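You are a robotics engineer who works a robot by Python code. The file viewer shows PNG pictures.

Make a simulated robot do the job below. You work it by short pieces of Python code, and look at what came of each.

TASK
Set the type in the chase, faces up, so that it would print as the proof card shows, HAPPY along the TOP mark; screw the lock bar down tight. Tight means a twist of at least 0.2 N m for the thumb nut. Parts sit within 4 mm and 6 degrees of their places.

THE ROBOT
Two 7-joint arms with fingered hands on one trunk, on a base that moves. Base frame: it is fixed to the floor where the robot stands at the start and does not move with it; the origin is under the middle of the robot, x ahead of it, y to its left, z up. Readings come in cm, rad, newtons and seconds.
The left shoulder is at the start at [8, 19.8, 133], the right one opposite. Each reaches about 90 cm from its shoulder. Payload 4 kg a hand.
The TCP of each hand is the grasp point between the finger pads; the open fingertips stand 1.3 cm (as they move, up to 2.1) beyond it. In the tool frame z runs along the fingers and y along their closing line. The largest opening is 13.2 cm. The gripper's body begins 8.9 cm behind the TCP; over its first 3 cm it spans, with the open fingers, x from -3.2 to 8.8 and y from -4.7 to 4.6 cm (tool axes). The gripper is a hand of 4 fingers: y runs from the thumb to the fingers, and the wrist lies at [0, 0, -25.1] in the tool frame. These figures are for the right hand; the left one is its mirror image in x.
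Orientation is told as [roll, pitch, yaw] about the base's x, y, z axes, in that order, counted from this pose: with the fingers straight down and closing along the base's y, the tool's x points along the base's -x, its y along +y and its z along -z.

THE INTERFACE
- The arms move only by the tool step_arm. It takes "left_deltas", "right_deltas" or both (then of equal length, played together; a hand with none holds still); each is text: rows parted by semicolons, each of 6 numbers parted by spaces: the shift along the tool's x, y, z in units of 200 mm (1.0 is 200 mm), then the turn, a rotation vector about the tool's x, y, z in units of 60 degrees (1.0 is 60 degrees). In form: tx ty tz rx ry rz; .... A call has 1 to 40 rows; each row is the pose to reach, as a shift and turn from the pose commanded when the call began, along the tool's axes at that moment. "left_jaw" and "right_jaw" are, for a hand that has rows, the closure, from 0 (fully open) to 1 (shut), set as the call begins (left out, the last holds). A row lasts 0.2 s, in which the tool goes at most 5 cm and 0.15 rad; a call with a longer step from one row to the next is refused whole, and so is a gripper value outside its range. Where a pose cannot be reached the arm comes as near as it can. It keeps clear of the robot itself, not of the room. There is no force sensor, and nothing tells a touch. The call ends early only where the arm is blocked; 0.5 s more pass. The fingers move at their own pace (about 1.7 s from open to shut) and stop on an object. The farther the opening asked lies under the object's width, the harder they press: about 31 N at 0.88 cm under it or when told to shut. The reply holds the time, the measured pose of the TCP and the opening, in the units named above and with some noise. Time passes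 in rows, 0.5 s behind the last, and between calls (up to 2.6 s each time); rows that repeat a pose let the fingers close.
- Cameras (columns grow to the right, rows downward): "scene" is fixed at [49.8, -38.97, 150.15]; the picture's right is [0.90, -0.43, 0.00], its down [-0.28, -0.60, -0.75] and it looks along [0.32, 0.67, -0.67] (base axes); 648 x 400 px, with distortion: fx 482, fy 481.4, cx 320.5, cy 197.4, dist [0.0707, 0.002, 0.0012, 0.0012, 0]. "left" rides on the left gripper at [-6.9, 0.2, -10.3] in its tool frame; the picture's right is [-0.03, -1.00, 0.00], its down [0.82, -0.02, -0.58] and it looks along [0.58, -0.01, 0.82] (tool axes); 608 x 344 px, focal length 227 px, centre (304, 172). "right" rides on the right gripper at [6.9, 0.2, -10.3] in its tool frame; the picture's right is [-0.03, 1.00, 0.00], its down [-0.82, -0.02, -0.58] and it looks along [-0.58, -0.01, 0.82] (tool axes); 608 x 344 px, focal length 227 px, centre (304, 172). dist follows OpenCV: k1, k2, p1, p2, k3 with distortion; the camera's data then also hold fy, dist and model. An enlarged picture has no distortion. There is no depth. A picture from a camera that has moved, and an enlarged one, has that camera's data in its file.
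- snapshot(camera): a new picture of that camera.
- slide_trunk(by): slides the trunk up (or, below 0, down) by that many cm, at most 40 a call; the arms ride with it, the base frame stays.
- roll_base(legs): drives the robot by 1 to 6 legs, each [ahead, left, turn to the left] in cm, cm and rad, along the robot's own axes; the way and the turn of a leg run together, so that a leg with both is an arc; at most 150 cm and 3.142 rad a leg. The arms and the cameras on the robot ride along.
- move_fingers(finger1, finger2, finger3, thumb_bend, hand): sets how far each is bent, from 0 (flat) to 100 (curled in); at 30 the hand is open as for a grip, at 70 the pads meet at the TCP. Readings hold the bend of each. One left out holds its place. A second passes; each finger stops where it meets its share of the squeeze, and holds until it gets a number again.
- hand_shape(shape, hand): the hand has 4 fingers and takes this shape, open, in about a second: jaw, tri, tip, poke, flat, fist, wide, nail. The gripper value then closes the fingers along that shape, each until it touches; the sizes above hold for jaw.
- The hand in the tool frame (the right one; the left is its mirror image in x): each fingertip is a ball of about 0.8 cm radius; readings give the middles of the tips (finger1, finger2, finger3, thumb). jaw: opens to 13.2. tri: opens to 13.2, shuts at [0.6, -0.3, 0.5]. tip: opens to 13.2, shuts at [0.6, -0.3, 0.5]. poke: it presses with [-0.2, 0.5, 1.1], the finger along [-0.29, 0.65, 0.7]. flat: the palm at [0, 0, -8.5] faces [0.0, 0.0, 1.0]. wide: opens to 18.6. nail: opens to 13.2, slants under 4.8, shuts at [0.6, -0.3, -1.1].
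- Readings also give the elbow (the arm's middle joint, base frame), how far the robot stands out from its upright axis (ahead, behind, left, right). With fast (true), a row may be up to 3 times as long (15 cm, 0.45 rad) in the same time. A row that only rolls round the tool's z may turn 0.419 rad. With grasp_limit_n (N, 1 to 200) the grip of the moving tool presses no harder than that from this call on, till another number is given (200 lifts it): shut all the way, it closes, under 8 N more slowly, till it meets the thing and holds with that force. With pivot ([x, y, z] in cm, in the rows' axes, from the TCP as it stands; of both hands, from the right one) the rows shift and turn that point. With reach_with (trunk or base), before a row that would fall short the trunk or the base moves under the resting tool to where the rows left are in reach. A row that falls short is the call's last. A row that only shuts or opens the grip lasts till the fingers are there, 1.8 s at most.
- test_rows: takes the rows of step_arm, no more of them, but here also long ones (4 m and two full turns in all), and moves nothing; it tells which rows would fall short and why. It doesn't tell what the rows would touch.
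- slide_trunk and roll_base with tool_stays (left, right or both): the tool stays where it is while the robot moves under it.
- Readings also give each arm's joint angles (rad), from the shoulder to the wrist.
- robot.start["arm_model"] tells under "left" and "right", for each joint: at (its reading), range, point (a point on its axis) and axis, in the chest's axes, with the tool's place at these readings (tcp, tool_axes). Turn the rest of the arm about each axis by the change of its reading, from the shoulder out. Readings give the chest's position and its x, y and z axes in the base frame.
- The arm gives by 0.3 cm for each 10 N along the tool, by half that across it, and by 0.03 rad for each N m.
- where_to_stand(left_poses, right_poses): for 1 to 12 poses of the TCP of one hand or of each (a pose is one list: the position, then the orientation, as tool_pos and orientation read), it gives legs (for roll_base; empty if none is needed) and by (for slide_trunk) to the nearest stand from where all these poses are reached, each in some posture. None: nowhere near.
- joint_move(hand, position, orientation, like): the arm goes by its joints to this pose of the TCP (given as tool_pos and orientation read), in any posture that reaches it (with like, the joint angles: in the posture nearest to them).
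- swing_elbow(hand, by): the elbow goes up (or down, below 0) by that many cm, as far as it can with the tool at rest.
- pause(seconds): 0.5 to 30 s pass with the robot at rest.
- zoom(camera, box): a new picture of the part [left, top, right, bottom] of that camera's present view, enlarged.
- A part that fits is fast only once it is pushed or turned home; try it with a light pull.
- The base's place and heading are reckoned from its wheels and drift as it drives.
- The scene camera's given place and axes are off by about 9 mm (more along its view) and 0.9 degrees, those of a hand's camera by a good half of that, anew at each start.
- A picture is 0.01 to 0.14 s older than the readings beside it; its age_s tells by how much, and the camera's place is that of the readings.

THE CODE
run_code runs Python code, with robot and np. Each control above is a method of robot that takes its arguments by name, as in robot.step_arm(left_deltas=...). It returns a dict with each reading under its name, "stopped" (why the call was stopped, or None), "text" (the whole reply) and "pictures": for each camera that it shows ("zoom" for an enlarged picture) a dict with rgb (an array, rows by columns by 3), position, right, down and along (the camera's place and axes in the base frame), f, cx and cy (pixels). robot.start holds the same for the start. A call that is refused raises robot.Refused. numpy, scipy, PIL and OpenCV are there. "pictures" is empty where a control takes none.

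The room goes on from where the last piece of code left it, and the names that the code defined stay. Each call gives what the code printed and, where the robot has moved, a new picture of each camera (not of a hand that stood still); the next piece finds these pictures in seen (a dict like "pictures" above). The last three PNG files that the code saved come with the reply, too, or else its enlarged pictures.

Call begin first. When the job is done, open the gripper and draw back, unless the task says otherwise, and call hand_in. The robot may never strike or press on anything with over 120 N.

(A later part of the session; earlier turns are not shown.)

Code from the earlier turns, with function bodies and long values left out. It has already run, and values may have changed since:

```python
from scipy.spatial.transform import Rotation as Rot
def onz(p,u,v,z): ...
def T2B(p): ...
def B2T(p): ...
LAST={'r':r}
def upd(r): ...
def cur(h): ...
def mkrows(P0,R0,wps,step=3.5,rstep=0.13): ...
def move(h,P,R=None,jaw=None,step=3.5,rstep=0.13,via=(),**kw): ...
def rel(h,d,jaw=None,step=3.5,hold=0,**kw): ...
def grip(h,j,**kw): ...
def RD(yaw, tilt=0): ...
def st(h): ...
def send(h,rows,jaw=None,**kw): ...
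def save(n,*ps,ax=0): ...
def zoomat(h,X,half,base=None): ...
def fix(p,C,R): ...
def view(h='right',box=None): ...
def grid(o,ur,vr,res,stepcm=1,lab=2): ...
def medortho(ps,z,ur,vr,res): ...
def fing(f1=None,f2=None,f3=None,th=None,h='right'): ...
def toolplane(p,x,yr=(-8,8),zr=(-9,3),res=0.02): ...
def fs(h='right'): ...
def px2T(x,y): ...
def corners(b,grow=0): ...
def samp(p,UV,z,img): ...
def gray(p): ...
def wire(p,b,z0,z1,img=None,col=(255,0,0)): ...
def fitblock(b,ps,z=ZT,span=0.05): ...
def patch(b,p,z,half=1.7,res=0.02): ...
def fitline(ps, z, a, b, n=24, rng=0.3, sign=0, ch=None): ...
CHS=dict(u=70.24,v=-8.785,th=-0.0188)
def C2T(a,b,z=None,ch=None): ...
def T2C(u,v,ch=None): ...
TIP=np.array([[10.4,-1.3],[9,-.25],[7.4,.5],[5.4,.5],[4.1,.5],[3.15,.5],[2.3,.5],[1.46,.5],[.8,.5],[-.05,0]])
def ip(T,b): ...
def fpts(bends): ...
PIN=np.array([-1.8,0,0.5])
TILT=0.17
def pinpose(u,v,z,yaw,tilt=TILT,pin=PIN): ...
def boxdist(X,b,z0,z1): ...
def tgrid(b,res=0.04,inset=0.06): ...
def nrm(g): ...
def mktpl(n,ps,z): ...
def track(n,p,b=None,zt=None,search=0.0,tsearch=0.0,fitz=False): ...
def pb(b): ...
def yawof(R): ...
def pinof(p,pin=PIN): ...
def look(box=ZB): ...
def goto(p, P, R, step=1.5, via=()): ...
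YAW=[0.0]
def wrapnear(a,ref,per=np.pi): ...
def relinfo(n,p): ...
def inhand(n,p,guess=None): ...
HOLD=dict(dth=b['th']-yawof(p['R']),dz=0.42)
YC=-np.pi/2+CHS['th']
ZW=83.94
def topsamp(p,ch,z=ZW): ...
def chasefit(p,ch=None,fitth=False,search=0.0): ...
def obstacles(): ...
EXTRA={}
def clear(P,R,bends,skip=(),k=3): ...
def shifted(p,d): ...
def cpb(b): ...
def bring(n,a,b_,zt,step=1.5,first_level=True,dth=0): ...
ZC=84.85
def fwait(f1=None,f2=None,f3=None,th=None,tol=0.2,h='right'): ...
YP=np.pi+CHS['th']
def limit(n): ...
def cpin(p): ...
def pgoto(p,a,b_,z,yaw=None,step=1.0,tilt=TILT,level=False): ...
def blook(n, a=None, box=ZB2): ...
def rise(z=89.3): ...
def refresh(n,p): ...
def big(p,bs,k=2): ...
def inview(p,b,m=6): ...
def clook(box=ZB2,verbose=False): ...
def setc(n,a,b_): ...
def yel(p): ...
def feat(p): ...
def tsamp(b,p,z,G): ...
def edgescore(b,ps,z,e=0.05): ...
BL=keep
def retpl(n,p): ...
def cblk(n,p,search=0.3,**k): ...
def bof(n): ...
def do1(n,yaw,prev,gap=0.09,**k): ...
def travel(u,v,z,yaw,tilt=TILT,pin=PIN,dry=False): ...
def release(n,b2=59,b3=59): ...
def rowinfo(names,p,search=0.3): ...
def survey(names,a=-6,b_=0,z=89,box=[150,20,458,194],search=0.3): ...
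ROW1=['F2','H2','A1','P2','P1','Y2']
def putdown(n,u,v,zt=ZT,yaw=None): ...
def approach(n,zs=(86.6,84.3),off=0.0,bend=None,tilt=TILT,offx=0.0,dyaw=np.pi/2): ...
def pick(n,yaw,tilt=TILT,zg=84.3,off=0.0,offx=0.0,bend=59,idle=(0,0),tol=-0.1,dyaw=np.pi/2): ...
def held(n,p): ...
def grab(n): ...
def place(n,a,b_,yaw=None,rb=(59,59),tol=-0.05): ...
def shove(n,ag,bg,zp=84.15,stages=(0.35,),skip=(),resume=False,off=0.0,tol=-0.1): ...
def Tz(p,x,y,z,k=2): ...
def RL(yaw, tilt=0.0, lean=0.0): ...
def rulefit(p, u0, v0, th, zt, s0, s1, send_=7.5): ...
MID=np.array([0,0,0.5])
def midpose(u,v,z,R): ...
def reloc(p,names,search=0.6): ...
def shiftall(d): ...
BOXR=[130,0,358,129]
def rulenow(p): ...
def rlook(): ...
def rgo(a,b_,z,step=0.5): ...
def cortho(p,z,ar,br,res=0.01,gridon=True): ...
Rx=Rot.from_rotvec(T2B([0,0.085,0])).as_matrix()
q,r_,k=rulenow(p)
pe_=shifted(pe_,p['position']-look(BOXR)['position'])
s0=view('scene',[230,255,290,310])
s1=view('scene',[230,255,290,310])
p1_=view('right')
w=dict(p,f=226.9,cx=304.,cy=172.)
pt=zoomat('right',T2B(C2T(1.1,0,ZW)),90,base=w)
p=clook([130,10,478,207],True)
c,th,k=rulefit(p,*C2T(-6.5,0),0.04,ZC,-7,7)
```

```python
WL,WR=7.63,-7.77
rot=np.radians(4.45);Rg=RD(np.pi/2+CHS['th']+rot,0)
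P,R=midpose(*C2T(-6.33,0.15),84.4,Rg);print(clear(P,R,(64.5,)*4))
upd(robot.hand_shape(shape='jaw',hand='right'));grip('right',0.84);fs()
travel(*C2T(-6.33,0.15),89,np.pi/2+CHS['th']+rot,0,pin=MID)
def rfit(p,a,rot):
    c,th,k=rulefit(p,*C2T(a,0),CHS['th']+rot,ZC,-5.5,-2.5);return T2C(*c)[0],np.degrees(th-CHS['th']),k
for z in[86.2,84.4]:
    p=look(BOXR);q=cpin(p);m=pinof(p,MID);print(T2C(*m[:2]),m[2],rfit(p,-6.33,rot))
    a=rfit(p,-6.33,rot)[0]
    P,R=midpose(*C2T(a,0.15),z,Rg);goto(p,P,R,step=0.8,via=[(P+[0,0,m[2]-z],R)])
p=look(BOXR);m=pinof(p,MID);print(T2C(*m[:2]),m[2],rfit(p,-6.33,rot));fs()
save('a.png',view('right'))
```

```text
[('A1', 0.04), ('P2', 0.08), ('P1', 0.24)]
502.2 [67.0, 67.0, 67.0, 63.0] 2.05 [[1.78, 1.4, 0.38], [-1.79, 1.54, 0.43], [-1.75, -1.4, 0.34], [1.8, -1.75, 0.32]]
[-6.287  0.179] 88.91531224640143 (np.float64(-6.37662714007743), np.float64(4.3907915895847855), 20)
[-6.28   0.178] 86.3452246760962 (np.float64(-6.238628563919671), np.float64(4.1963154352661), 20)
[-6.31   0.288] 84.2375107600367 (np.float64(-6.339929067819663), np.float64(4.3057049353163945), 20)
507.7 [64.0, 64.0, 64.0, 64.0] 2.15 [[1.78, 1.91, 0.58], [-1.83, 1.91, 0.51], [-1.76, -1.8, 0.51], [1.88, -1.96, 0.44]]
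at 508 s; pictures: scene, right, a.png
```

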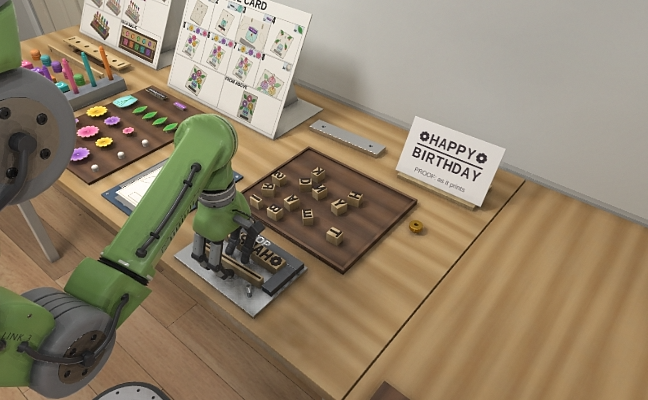

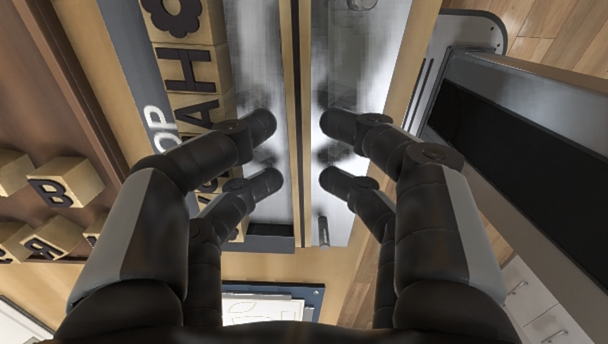

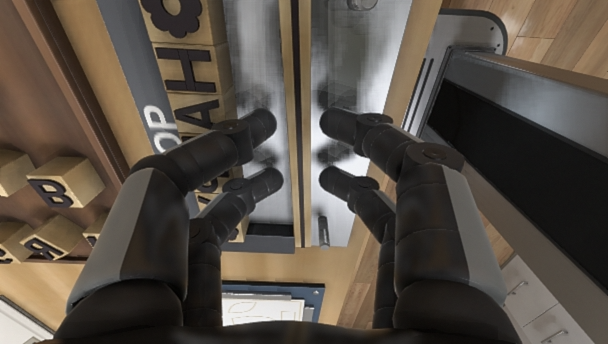

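```python
def turn(dyaw,d=(0,0,0),pin=MID,rstep=0.03,step=0.3):
    P0,R0=cur('right');c=P0+R0@pin;Rz=Rot.from_euler('z',dyaw).as_matrix()
    send('right',mkrows(P0,R0,[(c+Rz@(P0-c)+T2B(d),Rz@R0)],step,rstep));YAW[0]+=dyaw
grip('right',1.0,grasp_limit_n=14);upd(robot.pause(seconds=0.5));fs()
s0=view('scene',[230,255,290,310])
rel('right',T2B([-0.05,-0.33,0.03]),step=0.15)
s1=view('scene',[230,255,290,310])
p=look(BOXR);print(rfit(p,-6.33,rot))
turn(-np.radians(4.3),rstep=0.02)
p=look(BOXR);print(rfit(p,-6.33,0),np.degrees(yawof(p['R'])-np.pi/2-CHS['th']))
s2=view('scene',[230,255,290,310])
save('a.png',s0,s1,s2);save('b.png',view('right',[228,170,380,256]))
```

```text
509.3 [68.0, 68.0, 69.0, 68.0] 0.74 [[1.76, 1.2, 0.47], [-1.78, 1.23, 0.38], [-1.86, -0.94, 0.39], [1.84, -1.0, 0.57]]
(np.float64(-6.424201660164004), np.float64(4.168091107402713), 20)
(np.float64(-6.530178868074875), np.float64(-0.28592392797982297), 20) 0.12362928343546907
at 511 s; pictures: scene, right, a.png, b.png
```

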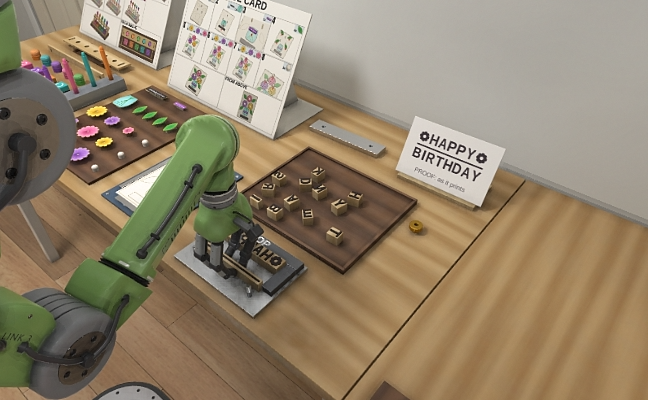

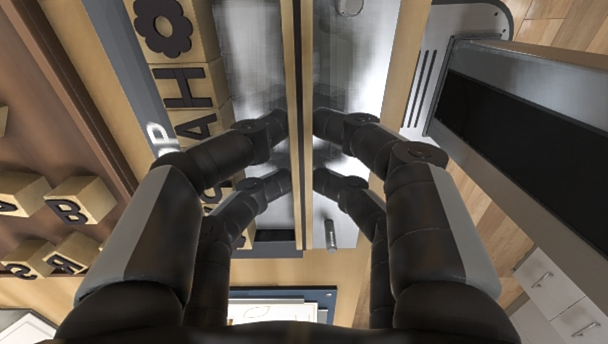

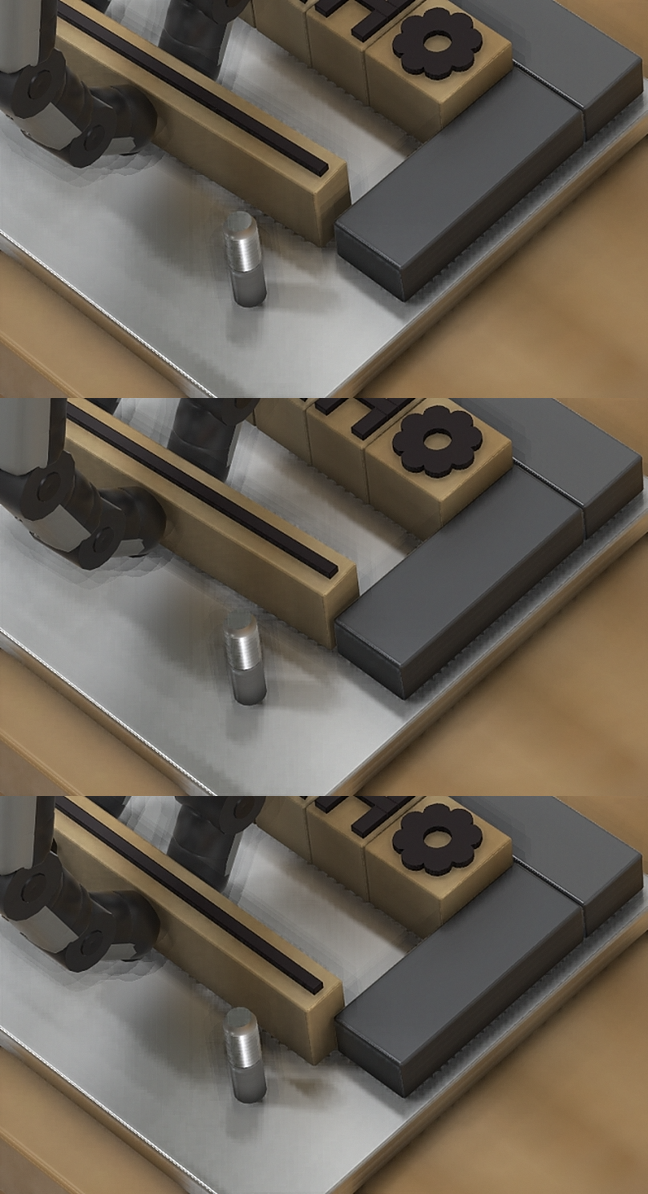

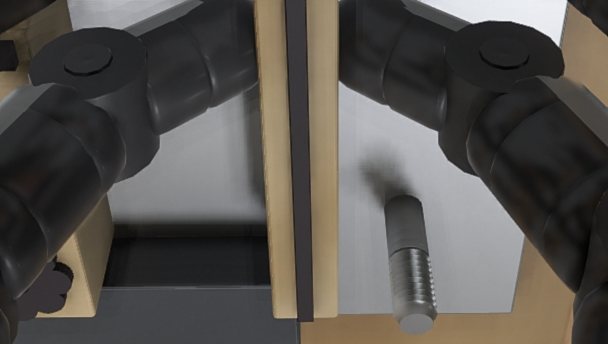

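```python
rel('right',T2B([0.3,0.02,-0.05]),step=0.15)
p=look(BOXR);print(rfit(p,-6.2,0))
grip('right',0.85,grasp_limit_n=200);upd(robot.pause(seconds=0.6));fs()
rel('right',[0,0,4.0],step=1.0)
def fwait(f1=None,f2=None,f3=None,th=None,tol=0.2,h='right'):
    want=[f1,f2,f3,th]
    for k in range(3):
        fing(*want,h)
        for i in range(4):
            ft=np.array(LAST['r'][h+'_fingertips']);ok=True
            for j,(bb,sg) in enumerate(zip(want,[1,1,-1,-1])):
                if bb is None:continue
                e=ip(TIP,bb)*[sg,1]-ft[j,1:]
                if np.abs(e).max()>(tol if 20<bb<71 else 0.8):ok=False
            if ok:return
            if i<3:upd(robot.pause(seconds=0.6))
    raise RuntimeError('fingers not there %s'%LAST['r'][h+'_fingertips'])
fwait(0,55,55,0);fs()
travel(*C2T(-8.0,0),88,YP)
BOXW=[130,40,478,237]
def rfull(p,a):
    c,th,k=rulefit(p,*C2T(a,0),CHS['th'],ZC,-7,7);return round(T2C(*c)[0],2),round(np.degrees(th-CHS['th']),2),k
p=clook(BOXW,True);a,_,_=rfull(p,-6.2);print(rfull(p,-6.2))
for aa in[a-1.8,a-1.4,-5.1]:print(clear(*pinpose(*C2T(aa,0),83.85,YP),(0,55,55,0)))
save('a.png',cortho(p,ZC,(-9.5,1),(-9.5,9.5),0.015))
```

```text
(np.float64(-6.154180214497732), np.float64(-0.33779661880011047), 20)
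514.2 [64.0, 64.0, 63.0, 65.0] 2.03 [[1.75, 1.83, 0.49], [-1.77, 1.77, 0.5], [-1.85, -1.88, 0.59], [1.89, -1.86, 0.58]]
517.3 [7.0, 55.0, 55.0, 26.0] 18.36 [[1.87, 9.69, -0.8], [-1.81, 3.33, 0.53], [-1.7, -3.23, 0.48], [1.9, -10.12, -1.2]]
  pose fix top [ 0.034 -0.213 -0.13 ] 0.95
(np.float64(-6.17), np.float64(0.08), 94)
[('floor', 0.27), ('studL', 1.12), ('studR', 1.21)]
[('floor', 0.27), ('studL', 1.13), ('studR', 1.22)]
[('floor', 0.27), ('wallR', 1.52), ('wallL', 1.52)]
at 520 s; pictures: scene, right, a.png
```

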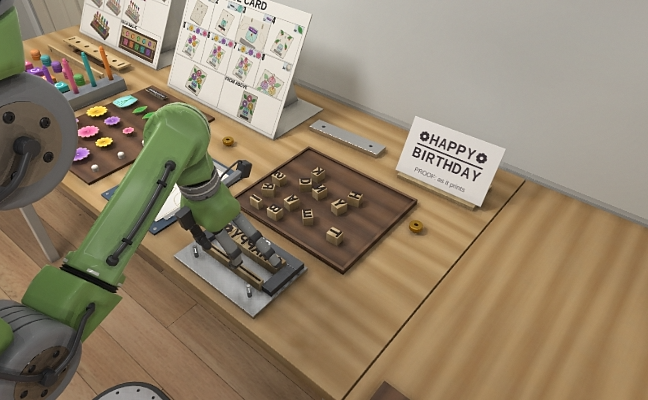

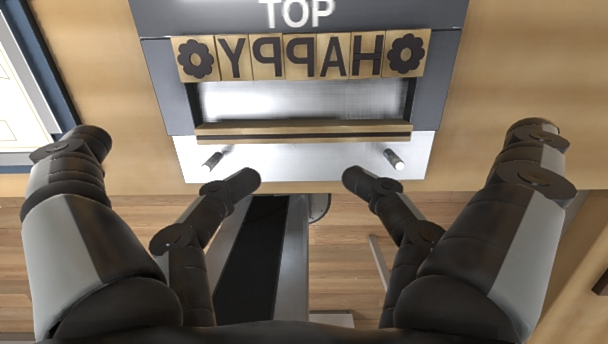

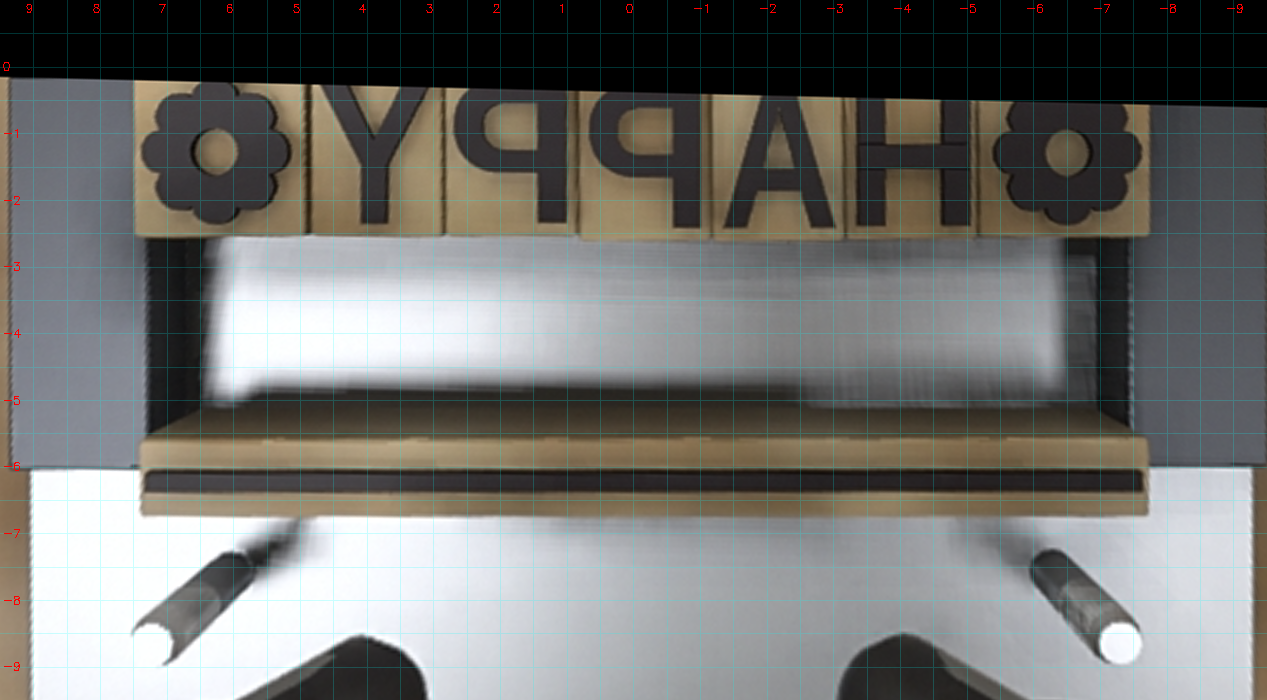

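```python
zp=83.88;a=-6.17
p=clook(BOXW);pgoto(p,a-1.85,-0.15,85.5,YP,level=True)
p=clook(BOXW);pgoto(p,a-1.8,-0.15,zp,YP)
ims=[]
for at in[-5.7,-4.6,-3.5,-3.1]:
    p=clook(BOXW);print(rfull(p,a),cpin(p))
    pgoto(p,at-1.4,-0.1,zp,YP,step=0.25);a=at
    p=clook(BOXW);rr=rfull(p,a);print(' ->',rr,cpin(p));ims.append(p)
    assert abs(rr[0]-a)<0.3 and abs(rr[1])<1.5
save('a.png',ims[0],ims[-1])
```

```text
pose fix ref0 [0. 0. 0.] -0.0
(np.float64(-6.22), np.float64(-0.2), 94) [-8.088 -0.131 83.961]
 -> (np.float64(-5.64), np.float64(0.39), 94) [-7.065 -0.119 83.861]
(np.float64(-5.64), np.float64(0.4), 94) [-7.064 -0.118 83.854]
 -> (np.float64(-4.6), np.float64(-0.06), 94) [-5.999 -0.071 83.903]
(np.float64(-4.6), np.float64(-0.05), 94) [-6.    -0.071 83.905]
 -> (np.float64(-3.54), np.float64(0.15), 94) [-4.942 -0.1   83.908]
(np.float64(-3.53), np.float64(0.15), 94) [-4.942 -0.101 83.903]
 -> (np.float64(-3.1), np.float64(-0.09), 94) [-4.485 -0.137 83.918]
at 527 s; pictures: scene, right, a.png
```

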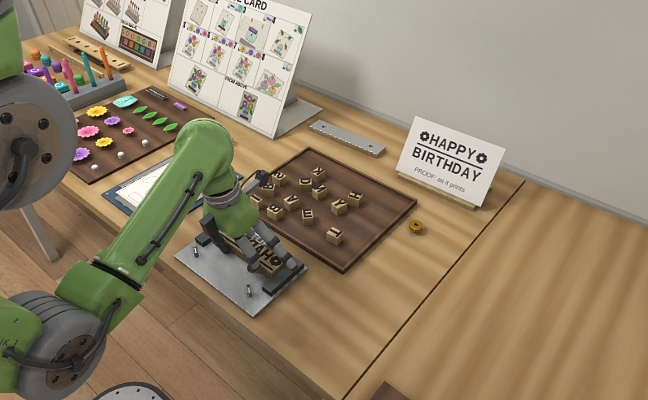

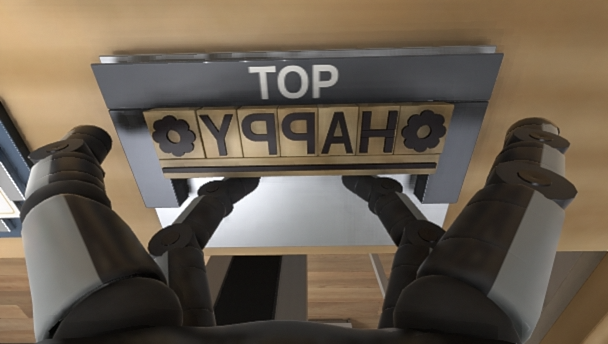

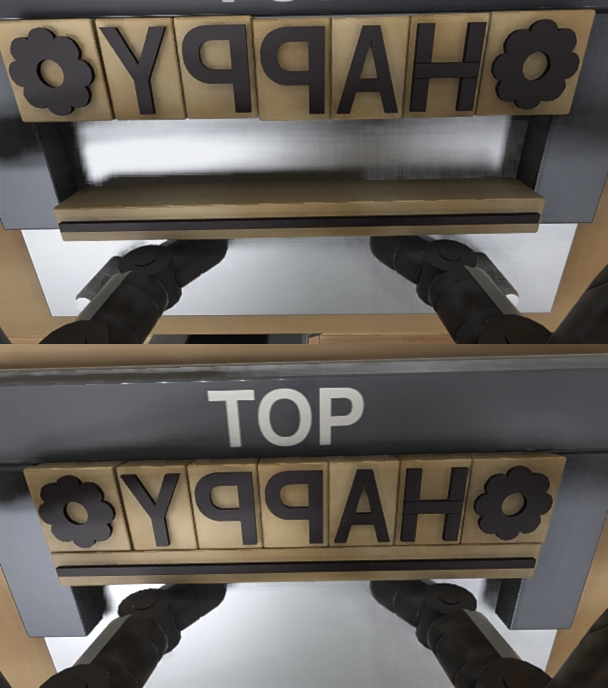

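```python
rel('right',T2B([-0.5,0,0]));rise(89.3)
def cbox(a,b_,h,w,z0,z1):
    c=C2T(a,b_);return (dict(u=c[0],v=c[1],th=CHS['th'],h=h,w=w),z0,z1)
EXTRA['rule']=cbox(-3.1,-0.15,1.2,15.05,82.7,ZC+0.03)
A2H=-4.96
n='I';BL[n]['sym']=True;BL[n]['gw']=1.2
for yaw in(-1.6,1.55):
    b=BL[n];print(yaw,clear(*pinpose(b['u'],b['v'],84.3,wrapnear(b['th'],yaw)),(0,63,63,0),[n]))
p=pick(n,1.55,bend=63,dyaw=0);retpl(n,look());p0=grab(n)
save('a.png',p,p0)
```

```text
-1.6 [('R', -0.12), ('S', 1.34), ('wallT', 2.25)]
1.55 [('R', -0.24), ('F1', 0.98), ('rule', 1.02)]
I yaw 1.54 [('R', -0.24), ('F1', 0.98), ('rule', 1.02)]
Traceback (most recent call last):
  File "code75", line 10, in <module>
    p=pick(n,1.55,bend=63,dyaw=0);retpl(n,look());p0=grab(n)
  File "code56", line 19, in pick
    cl=clear(P,R,(idle[0],bend,bend,idle[1]),[n]);print(n,'yaw %.2f'%yaw,cl);assert cl[0][1]>tol
                                                                                    ^^^^^^^^^^^^
AssertionError
at 529 s; pictures: scene, right
```

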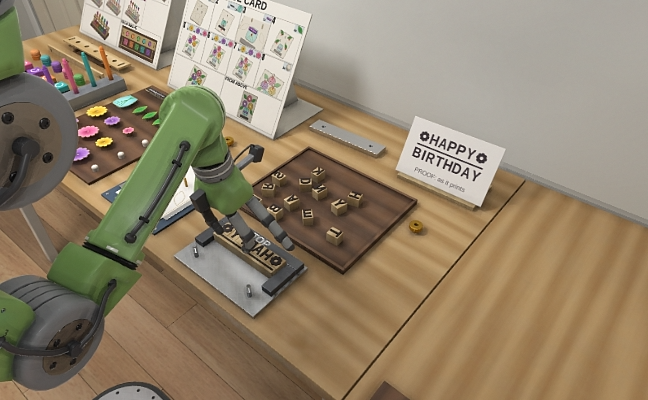

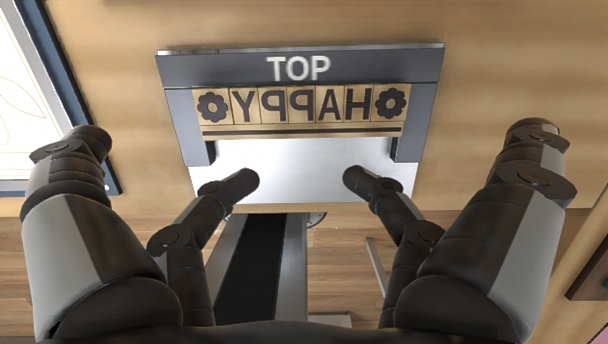

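```python
p=pick(n,-1.6,bend=64,dyaw=0,off=-0.18,offx=-0.15,zg=84.33,tol=0.0);retpl(n,look());p0=grab(n)
save('a.png',p,p0)
```

```text
I yaw -1.60 [('R', 0.17), ('S', 1.28), ('wallT', 2.25)]
  I u 78.74 v -0.65 th -91.7 zt 84.74 sc 0.96 off x -0.11 y -0.10 z 89.23 yawerr 0.3
  I u 78.61 v -0.61 th -90.9 zt 84.74 sc 0.93 off x -0.00 y -0.15 z 86.47 yawerr -0.5
  I u 78.71 v -0.59 th -92.0 zt 84.74 sc 0.93 off x -0.31 y -0.20 z 84.34 yawerr 0.6
542.9 [0.0, 68.0, 66.0, 30.0] 18.68 [[1.8, 10.37, -1.32], [-1.77, 0.94, 0.63], [-1.79, -1.36, 0.74], [1.84, -9.75, -0.9]]
I in hand u 78.04 v -0.38 th -92.8 zt 87.24 sc 0.98 0.49144017390501915
at 545 s; pictures: scene, right, a.png
```

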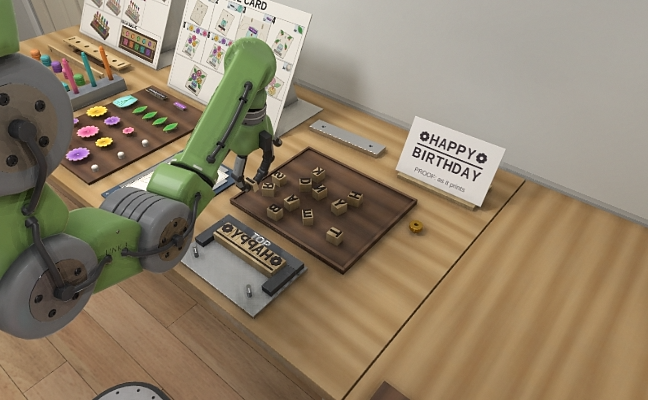

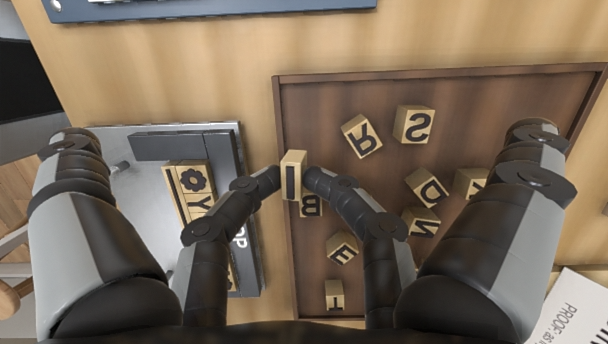

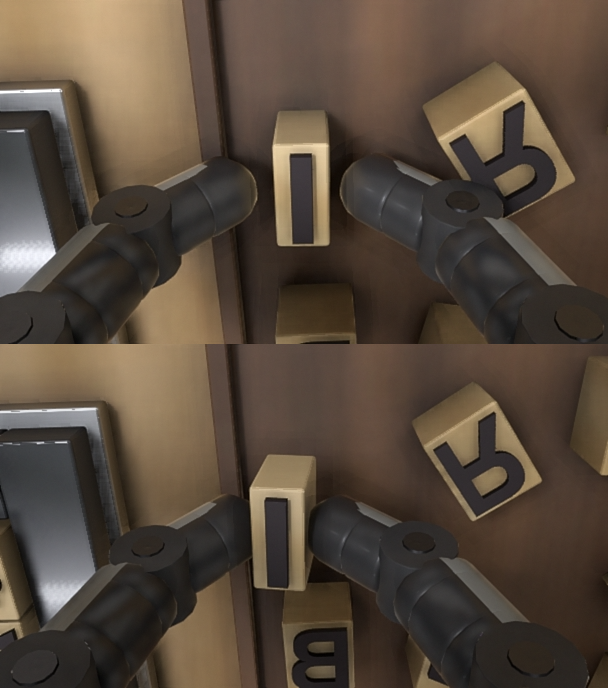

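```python
def held(n,p):
    pin=pinof(p);yaw=yawof(p['R']);c=pin-B2T(RD(yaw)[:,0])*HOLD.get('offx',0)
    b=track(n,p,dict(BL[n],u=c[0],v=c[1],th=yaw+HOLD['dth'],zt=pin[2]+HOLD['dz']),fitz=True,search=0.45)
    b['dz']=b['zt']-pin[2];return b
p=place(n,-5.2,-1.7,yaw=np.pi,rb=(63,63));save('a.png',p)
```

```text
place yaw 3.12 [('floor', 0.82), ('rule', 0.83), ('F1', 1.42)]
I held a -5.38 b -1.01 rot 178.4 zt 89.65 sc 0.96 dz 0.16
I held a -4.88 b -2.54 rot -178.6 zt 88.19 sc 0.52 dz 0.66
Traceback (most recent call last):
  File "code77", line 6, in <module>
    p=place(n,-5.2,-1.7,yaw=np.pi,rb=(63,63));save('a.png',p)
  File "code56", line 46, in place
    bring(n,a,b_,87.8);bring(n,a,b_,86.2);bring(n,a,b_,85.4,step=0.5);bring(n,a,b_,ZC-0.06,step=0.35)
                       ~~~~~^^^^^^^^^^^^^
  File "code32", line 22, in bring
    assert b['sc']>0.8
           ^^^^^^^^^^^
AssertionError
at 554 s; pictures: scene, right, 997_zoom.png, 999_zoom.png, 1000_zoom.png
```

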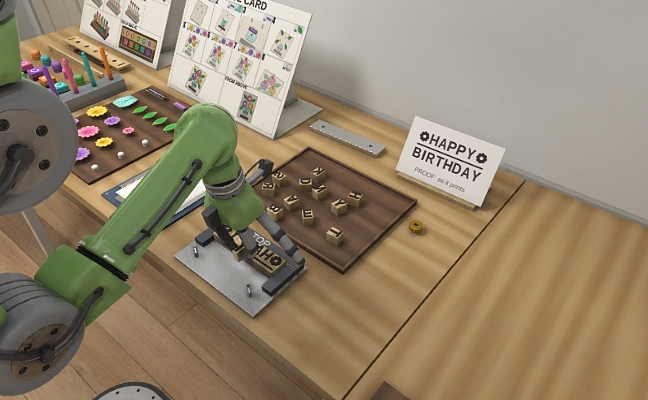

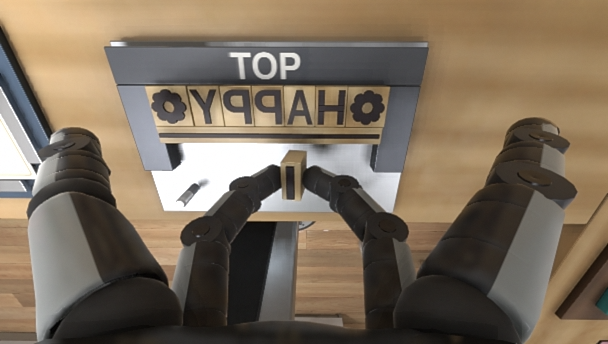

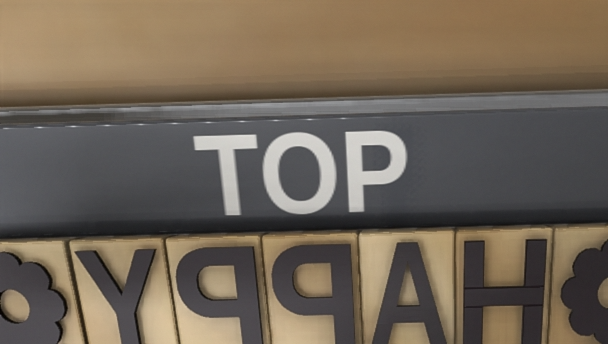

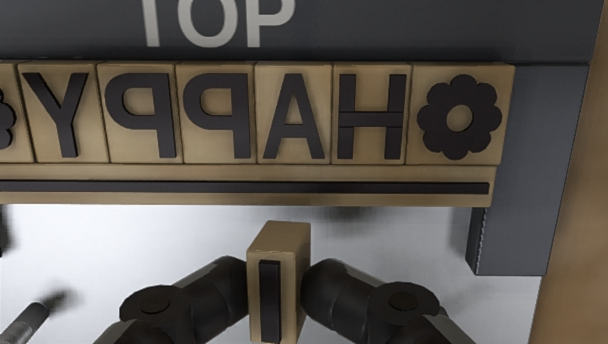

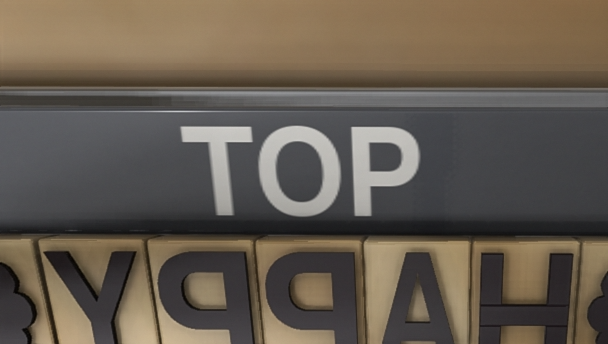

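```python
ZB2=[180,72,428,212]
p=clook([180,60,428,200]);pin=pinof(p)
zt=pin[2]+0.42
top=B2T(onz(p,271,253,zt));bot=B2T(onz(p,289,221.5,zt-2.05));print(pin,top,bot,np.degrees(np.arctan2(top[1]-bot[1],2.05)),np.degrees(np.arctan2(top[0]-bot[0],2.05)))
fs()
save('a.png',view('right',[266,146,342,206]));save('b.png',view('scene',[215,215,295,275]))
```

```text
[ 65.082 -11.089  87.531] [ 66.475 -10.563  87.951] [ 66.484 -10.907  85.901] 9.541564752316107 -0.2544612706506384
554.2 [0.0, 70.0, 64.0, 24.0] 19.11 [[1.8, 10.37, -1.32], [-1.86, 0.75, 0.67], [-1.81, -1.68, 0.82], [1.85, -10.31, -1.31]]
at 554 s; pictures: a.png, b.png
```

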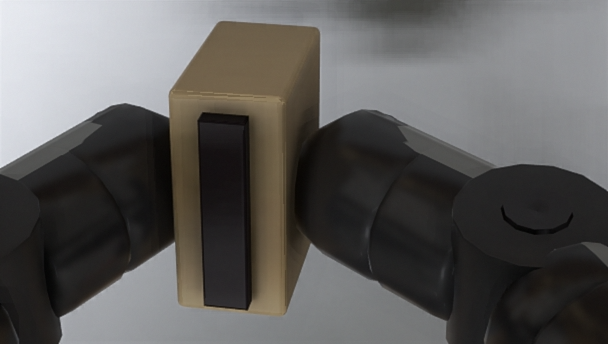

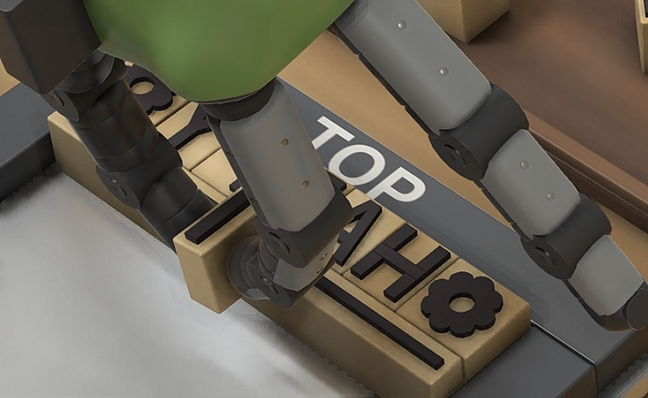

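```python
P0,R0=cur('right');c=P0+R0@PIN;Rx=Rot.from_rotvec(T2B([0.125,0,0])).as_matrix()
send('right',mkrows(P0,R0,[(c+Rx@(P0-c),Rx@R0)],1,0.05))
def held(n,p):
    pin=pinof(p);yaw=yawof(p['R']);c=pin-B2T(RD(yaw)[:,0])*HOLD.get('offx',0)+B2T(RD(yaw)[:,1])*HOLD.get('dy',0)
    b=track(n,p,dict(BL[n],u=c[0],v=c[1],th=yaw+HOLD['dth'],zt=pin[2]+HOLD['dz']),fitz=(n!='I'),search=0.3)
    b['dz']=b['zt']-pin[2];return b
HOLD.update(dy=-0.5,dz=0.45)
bring(n,-5.25,-1.7,87.3);bring(n,-5.25,-1.7,85.6);bring(n,-5.15,-1.7,85.1,step=0.4)
p=clook();b=held(n,p);print(cpb(b));print(clear(p['P']-[0,0,0.3],p['R'],(0,63,63,0),[n]))
save('a.png',p);save('b.png',view('scene',[215,225,295,285]))
```

```text
I held a -4.96 b -1.78 rot -179.9 zt 87.99 sc 0.97 dz 0.45
I held a -5.34 b -1.69 rot -179.9 zt 87.29 sc 0.97 dz 0.45
I held a -5.20 b -1.71 rot -179.8 zt 85.56 sc 0.97 dz 0.45
a -5.11 b -1.77 rot 180.0 zt 85.13 sc 0.97
[('floor', 0.54), ('rule', 0.69), ('wallR', 1.36)]
at 558 s; pictures: scene, right, a.png, b.png
```

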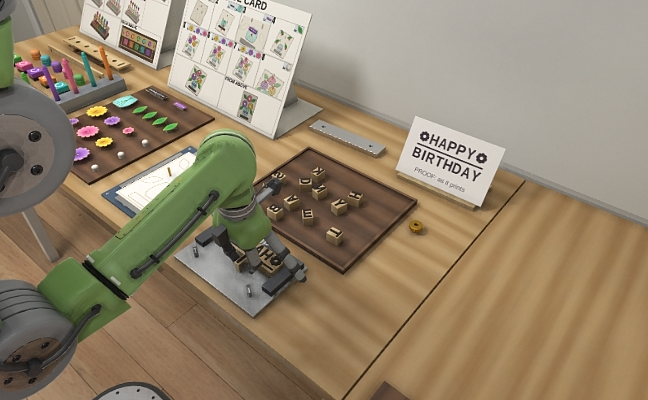

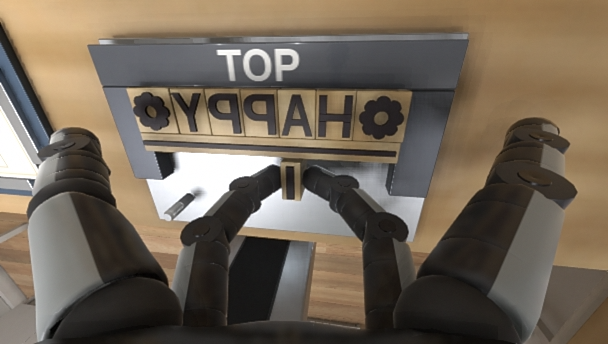

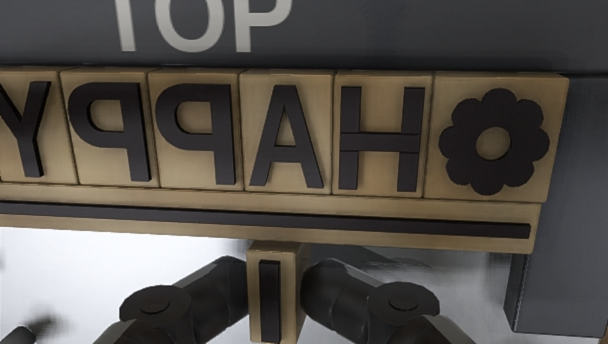

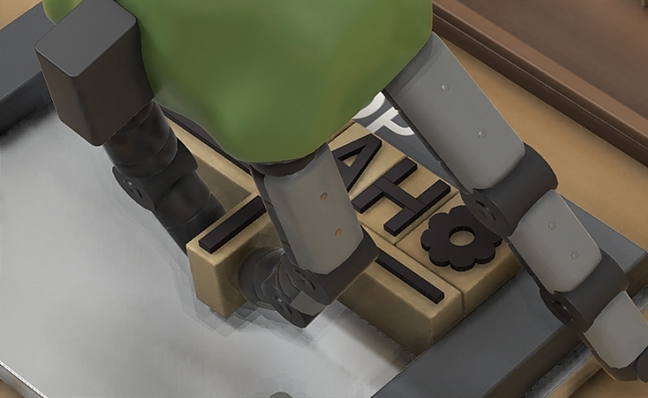

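```python
rel('right',T2B([0.1,0,-0.33]),step=0.17)
p=clook();b=held(n,p);print(cpb(b));BL[n]=dict(b,zt=ZC)
release(n,65,60);fs();rise(87.5)
p=clook();cblk(n,p);print(cpb(BL[n]));HOLD['dy']=0
save('a.png',p)
```

```text
a -5.05 b -1.70 rot -180.0 zt 84.80 sc 0.97
560.6 [0.0, 65.0, 60.0, 30.0] 18.71 [[1.8, 10.37, -1.32], [-1.74, 1.73, 0.5], [-1.85, -2.46, 0.66], [1.87, -9.91, -0.97]]
a -4.95 b -1.95 rot 179.9 zt 84.85 sc 0.97
at 562 s; pictures: scene, right, a.png
```

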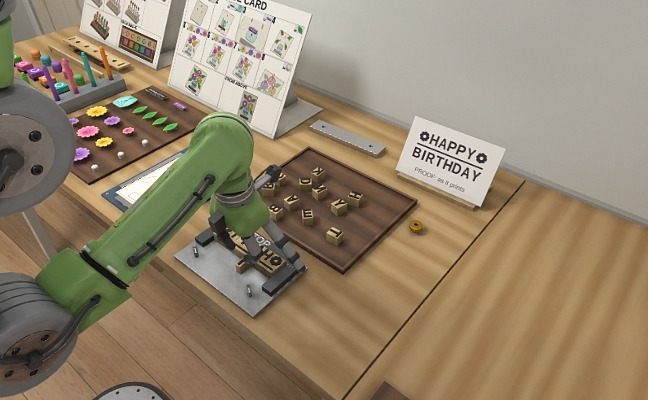

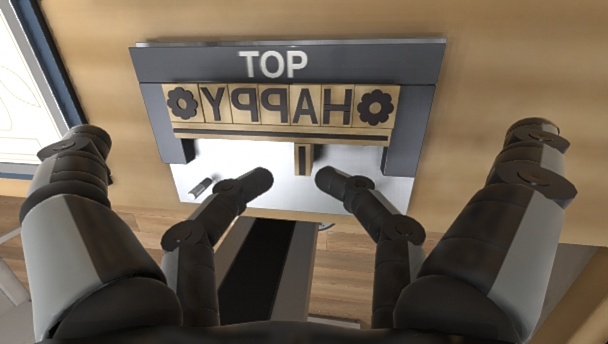

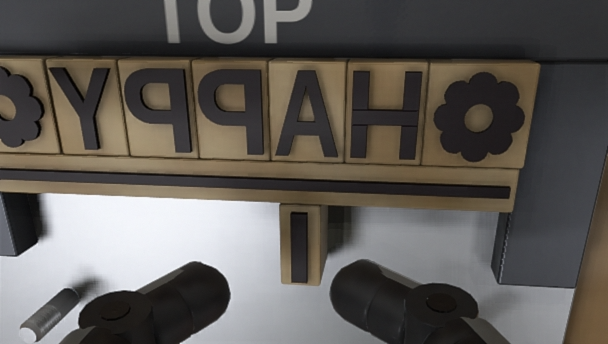

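```python
rise(89.3)
P0,R0=cur('right');c=B2T(P0+R0@PIN);move('right',*pinpose(*c,YP));YAW[0]=YP
n='B';bg=bof('I')-0.6-1.0-0.09
for a in(-7.9,-8.0):print(clear(*pinpose(*C2T(a,bg),84.4,YC),(0,59,59,0),[n]))
for off in(0.2,0.3,0.4):print(off,clear(*pinpose(*C2T(-8.3,bg+off),84.35,YP),(0,71,71,0),[n]))
p=pick(n,0.0);retpl(n,look());p0=grab(n)
p=place(n,-8.0,bg-0.04);save('a.png',p0,p)
```

```text
move err [0.066 0.027 0.321] 0.006
[('rule', -0.1), ('I', 0.27), ('H2', 0.68)]
[('rule', -0.03), ('I', 0.27), ('H2', 0.76)]
0.2 [('studR', 0.19), ('floor', 0.87), ('I', 1.29)]
0.3 [('studR', 0.28), ('floor', 0.87), ('I', 1.28)]
0.4 [('studR', 0.36), ('floor', 0.87), ('I', 1.27)]
B yaw 0.01 [('E', 1.59), ('A2', 2.18), ('R', 2.55)]
  B u 78.73 v -5.66 th 90.3 zt 84.74 sc 0.97 off x 0.06 y -0.13 z 89.46 yawerr 0.0
  B u 78.83 v -5.55 th 90.7 zt 84.74 sc 0.91 off x -0.02 y -0.00 z 86.13 yawerr -0.3
  B u 78.66 v -5.81 th 90.3 zt 84.74 sc 0.88 off x 0.01 y -0.01 z 84.19 yawerr 0.0
573.6 [0.0, 63.0, 63.0, 31.0] 18.42 [[1.8, 10.37, -1.32], [-1.77, 1.93, 0.65], [-1.78, -1.95, 0.72], [1.93, -9.65, -0.85]]
B in hand u 78.66 v -5.67 th 90.2 zt 87.00 sc 0.99 0.4612063178872887
place yaw -1.58 [('rule', -0.03), ('I', 0.29), ('H2', 0.76)]
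B held a -7.97 b -4.00 rot 0.6 zt 90.02 sc 0.99 dz 0.46
B held a -7.82 b -3.60 rot -0.1 zt 87.74 sc 0.99 dz 0.45
B held a -8.07 b -3.77 rot -0.1 zt 86.17 sc 0.99 dz 0.44
B held a -8.03 b -3.66 rot -0.1 zt 85.52 sc 0.99 dz 0.44
B down a -7.93 b -3.66 rot -0.3 zt 84.71 sc 0.99 dz 0.47
B placed a -8.05 b -3.63 rot -0.3 zt 84.85 sc 0.98
at 586 s; pictures: scene, right, a.png
```

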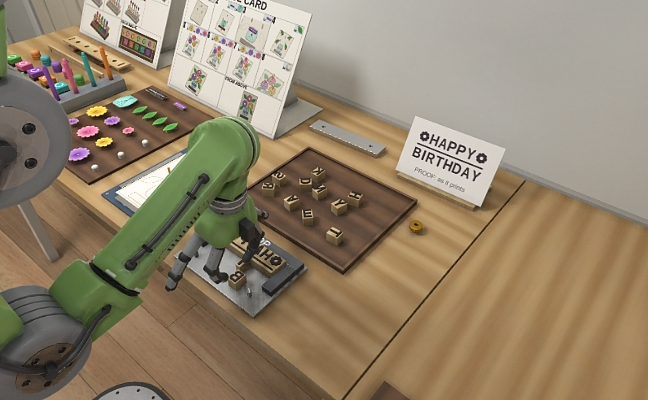

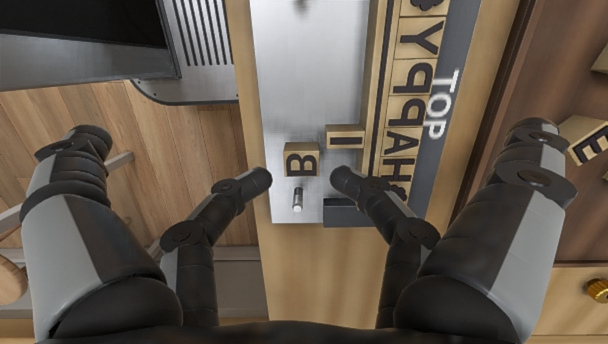

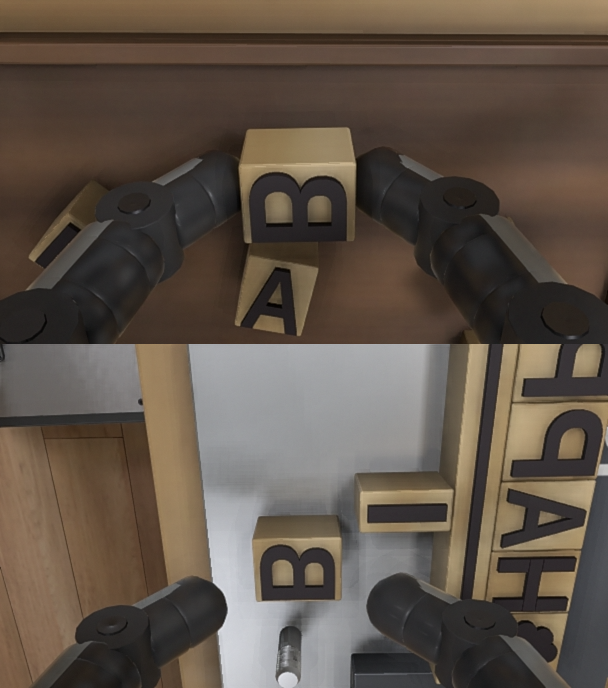

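```python
REF=ROW1+['I']
p=shove('B',A2H,bg-0.02,zp=84.3,stages=(0.3,0.7,1.0),off=0.2,skip=['I'],tol=0.0);REF.append('B');pa=p
rowinfo(['I'],p)
def do2(n,yaw,bg,zp=84.2,off=0.0,**k):
    p=pick(n,yaw,**k);retpl(n,look());grab(n)
    p0=place(n,-8.05,bg)
    p=shove(n,A2H,bg,zp=zp,stages=(0.3,0.7,1.0),off=off,skip=[m for m in REF]);REF.append(n)
    return p0,p
p0,p=do2('R',0.52,bof('I')+1.6+0.12);save('a.png',pa,p0,p)
```

```text
pose fix ref0 [0. 0. 0.] -0.0
  pose fix ref0 [0. 0. 0.] -0.0
   B a -8.04 b -3.64 rot -0.3 zt 84.85 sc 0.87 pusher [-10.469  -3.536  84.234]
   B a -7.76 b -3.65 rot -0.3 zt 84.85 sc 0.86 pusher [-9.822 -3.47  84.378]
   B a -7.07 b -3.64 rot -0.1 zt 84.85 sc 0.86 pusher [-9.144 -3.444 84.285]
   B a -5.99 b -3.62 rot -0.5 zt 84.85 sc 0.85 pusher [-8.096 -3.459 84.361]
   B a -4.98 b -3.66 rot 0.1 zt 84.85 sc 0.87 pusher [-7.048 -3.478 84.342] gap 0.79
B home a -5.00 b -3.65 rot -0.6 zt 84.85 sc 0.88
  I a -4.99 b -1.93 rot -179.8 zt 84.85 sc 0.98
R yaw 0.52 [('A2', 1.76), ('S', 1.78), ('D', 1.9)]
  R u 83.04 v 0.14 th -57.3 zt 84.74 sc 0.97 off x -0.02 y -0.26 z 89.30 yawerr -2.8
  R u 83.09 v 0.17 th -57.5 zt 84.74 sc 0.97 off x 0.13 y 0.13 z 86.15 yawerr 0.3
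  R u 83.10 v -0.02 th -57.7 zt 84.74 sc 0.97 off x -0.14 y 0.03 z 84.34 yawerr -0.1
611.3 [0.0, 63.0, 63.0, 30.0] 18.66 [[1.8, 10.37, -1.32], [-1.74, 1.96, 0.77], [-1.82, -1.91, 0.7], [1.89, -9.79, -0.82]]
R in hand u 83.04 v 0.07 th -57.8 zt 87.43 sc 1.00 0.4264175706596802
place yaw 1.56 [('rule', -0.0), ('I', 0.31), ('P2', 0.76)]
R held a -8.17 b -0.51 rot 0.3 zt 89.86 sc 0.99 dz 0.41
R held a -8.19 b -0.19 rot -0.3 zt 87.83 sc 0.99 dz 0.39
R held a -8.00 b -0.20 rot 0.4 zt 86.17 sc 0.99 dz 0.41
R held a -8.05 b -0.28 rot -0.4 zt 85.40 sc 0.99 dz 0.39
R down a -7.86 b -0.18 rot 0.2 zt 84.87 sc 0.99 dz 0.39
R placed a -8.13 b -0.16 rot 0.5 zt 84.85 sc 0.99
  pose fix ref0 [0. 0. 0.] -0.0
  pose fix ref0 [0. 0. 0.] -0.0
   R a -7.98 b -0.02 rot 0.5 zt 84.85 sc 0.96 pusher [-10.517   0.01   84.06 ]
   R a -7.84 b -0.14 rot 0.1 zt 84.85 sc 0.94 pusher [-9.866 -0.284 84.543]
   R a -7.17 b -0.16 rot 0.3 zt 84.85 sc 0.94 pusher [-9.203 -0.345 84.156]
   R a -6.20 b -0.16 rot 0.4 zt 84.85 sc 0.94 pusher [-8.214 -0.429 84.238]
   R a -4.98 b -0.13 rot -0.1 zt 84.85 sc 0.95 pusher [-7.024 -0.386 83.969] gap 0.77
R home a -5.00 b -0.12 rot -0.2 zt 84.85 sc 0.93
at 634 s; pictures: scene, right, a.png
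```

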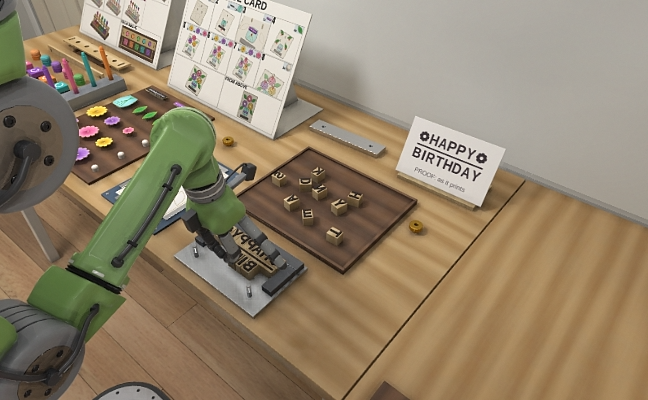

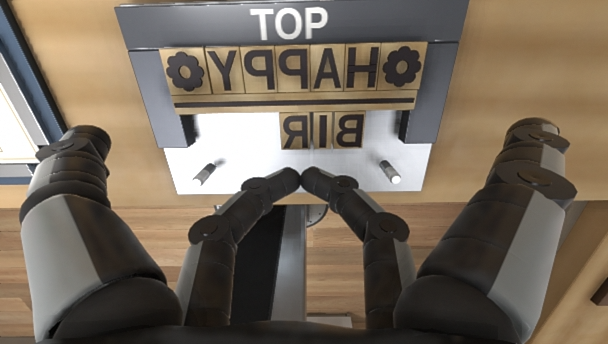

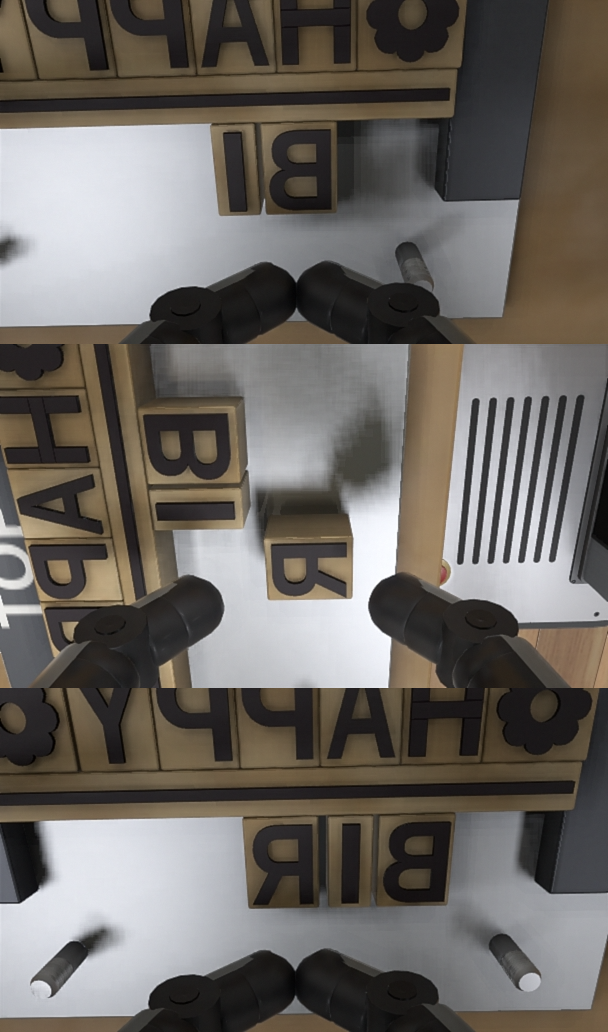

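```python
def spose(a,b_,z,side):
    # side=-1: push toward -v with finger 2; side=+1: toward +v with finger 3
    R=RL(-side*np.pi/2+CHS['th'],TILT,0.04);pin=np.array([-1.8,-side*2.45,0.5]);return T2B(C2T(a,b_,z))-R@pin,R,pin
def slide(train,side,bgoal,stages,a=-5.1,zp=84.0):
    n=train[0];w2=BL[n]['w']/2;bends=(0,60,0,0) if side<0 else (0,0,60,0)
    b0=bof(n)-side*(w2+1.25)
    for bb in(b0,bgoal-side*(w2+0.8)):
        P,R,pin=spose(a,bb,zp,side);cl=clear(P,R,bends,train);print(cl);assert cl[0][1]>0.1
    rise(88.5);limit(200);fwait(*bends)
    P,R,pin=spose(a,b0,88.5,side);c=B2T(P+R@pin);travel(*c,-side*np.pi/2+CHS['th'],pin=pin)
    box=[190,60,468,217] if side<0 else [140,60,418,217]
    refs=list(REF);REF[:]=[m for m in REF if m not in train]
    for z in(85.8,zp):
        p=clook(box);c,r_=cblk(n,p);P,R,pin=spose(a,c[1]-side*(w2+1.2),z,side);dz=pinof(p,pin)[2]-z
        goto(p,P,R,step=1,via=[(P+[0,0,dz],R)])
    ims=[]
    for s in list(stages)+[None]:
        p=clook(box);rowinfo(train,p,0.45);q=pinof(p,pin);print('   pusher',T2C(*q[:2]),round(q[2],2));ims.append(p)
        c=T2C(BL[n]['u'],BL[n]['v']);assert abs(wrapnear(BL[n]['th']-CHS['th'],0))<0.12 and abs(c[0]-A2H)<0.4
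        bt=bgoal if s is None else c[1]+side*s
        P,R,pin=spose(a,bt-side*(w2+0.8),zp,side);goto(p,P,R,step=0.3)
        prev=bt
        for m in train:
            if m!=n:prev=prev+side*(BL[m]['w']/2+wprev/2);prev=side*max(side*prev,side*bof(m))
            wprev=BL[m]['w'];setc(m,T2C(BL[m]['u'],BL[m]['v'])[0],prev)
    p=clook(box);rowinfo(train,p,0.45);q=pinof(p,pin);print('   pusher',T2C(*q[:2]),round(q[2],2));ims.append(p)
    REF[:]=refs
    return ims,box,pin
ims,box,pin=slide(['R','I','B'],-1,-3.53,(0.5,0.9,1.0))
save('a.png',ims[0],ims[2],ims[-1])
```

```text
[('floor', 0.42), ('rule', 0.6), ('P1', 1.72)]
[('floor', 0.42), ('rule', 0.6), ('A1', 1.68)]
  R a -5.06 b -0.16 rot 0.1 zt 84.85 sc 0.98
  I a -4.93 b -1.96 rot -179.9 zt 84.85 sc 0.94
   pusher [-5.131  1.926] 84.01
  R a -5.06 b -0.69 rot -0.0 zt 84.85 sc 0.97
  I a -5.03 b -2.25 rot -179.8 zt 84.85 sc 0.96
  B a -5.06 b -3.85 rot -0.2 zt 84.85 sc 0.90
   pusher [-4.988  1.124] 84.0
  R a -5.08 b -1.63 rot -0.2 zt 84.85 sc 0.98
  I a -5.04 b -3.17 rot 180.0 zt 84.85 sc 0.96
  B a -5.07 b -4.77 rot -0.3 zt 84.85 sc 0.90
   pusher [-5.086  0.187] 84.02
  R a -5.16 b -2.66 rot 0.9 zt 84.85 sc 0.98
  I a -5.08 b -4.21 rot -178.9 zt 84.85 sc 0.96
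  B a -5.09 b -5.81 rot 0.6 zt 84.85 sc 0.90
   pusher [-5.164 -0.854] 83.96
  R a -5.10 b -3.50 rot 0.1 zt 84.85 sc 0.98
  I a -5.06 b -5.06 rot -179.6 zt 84.85 sc 0.96
  B a -5.09 b -6.66 rot 0.0 zt 84.85 sc 0.90
   pusher [-5.089 -1.707] 83.97
at 646 s; pictures: scene, right, a.png
```

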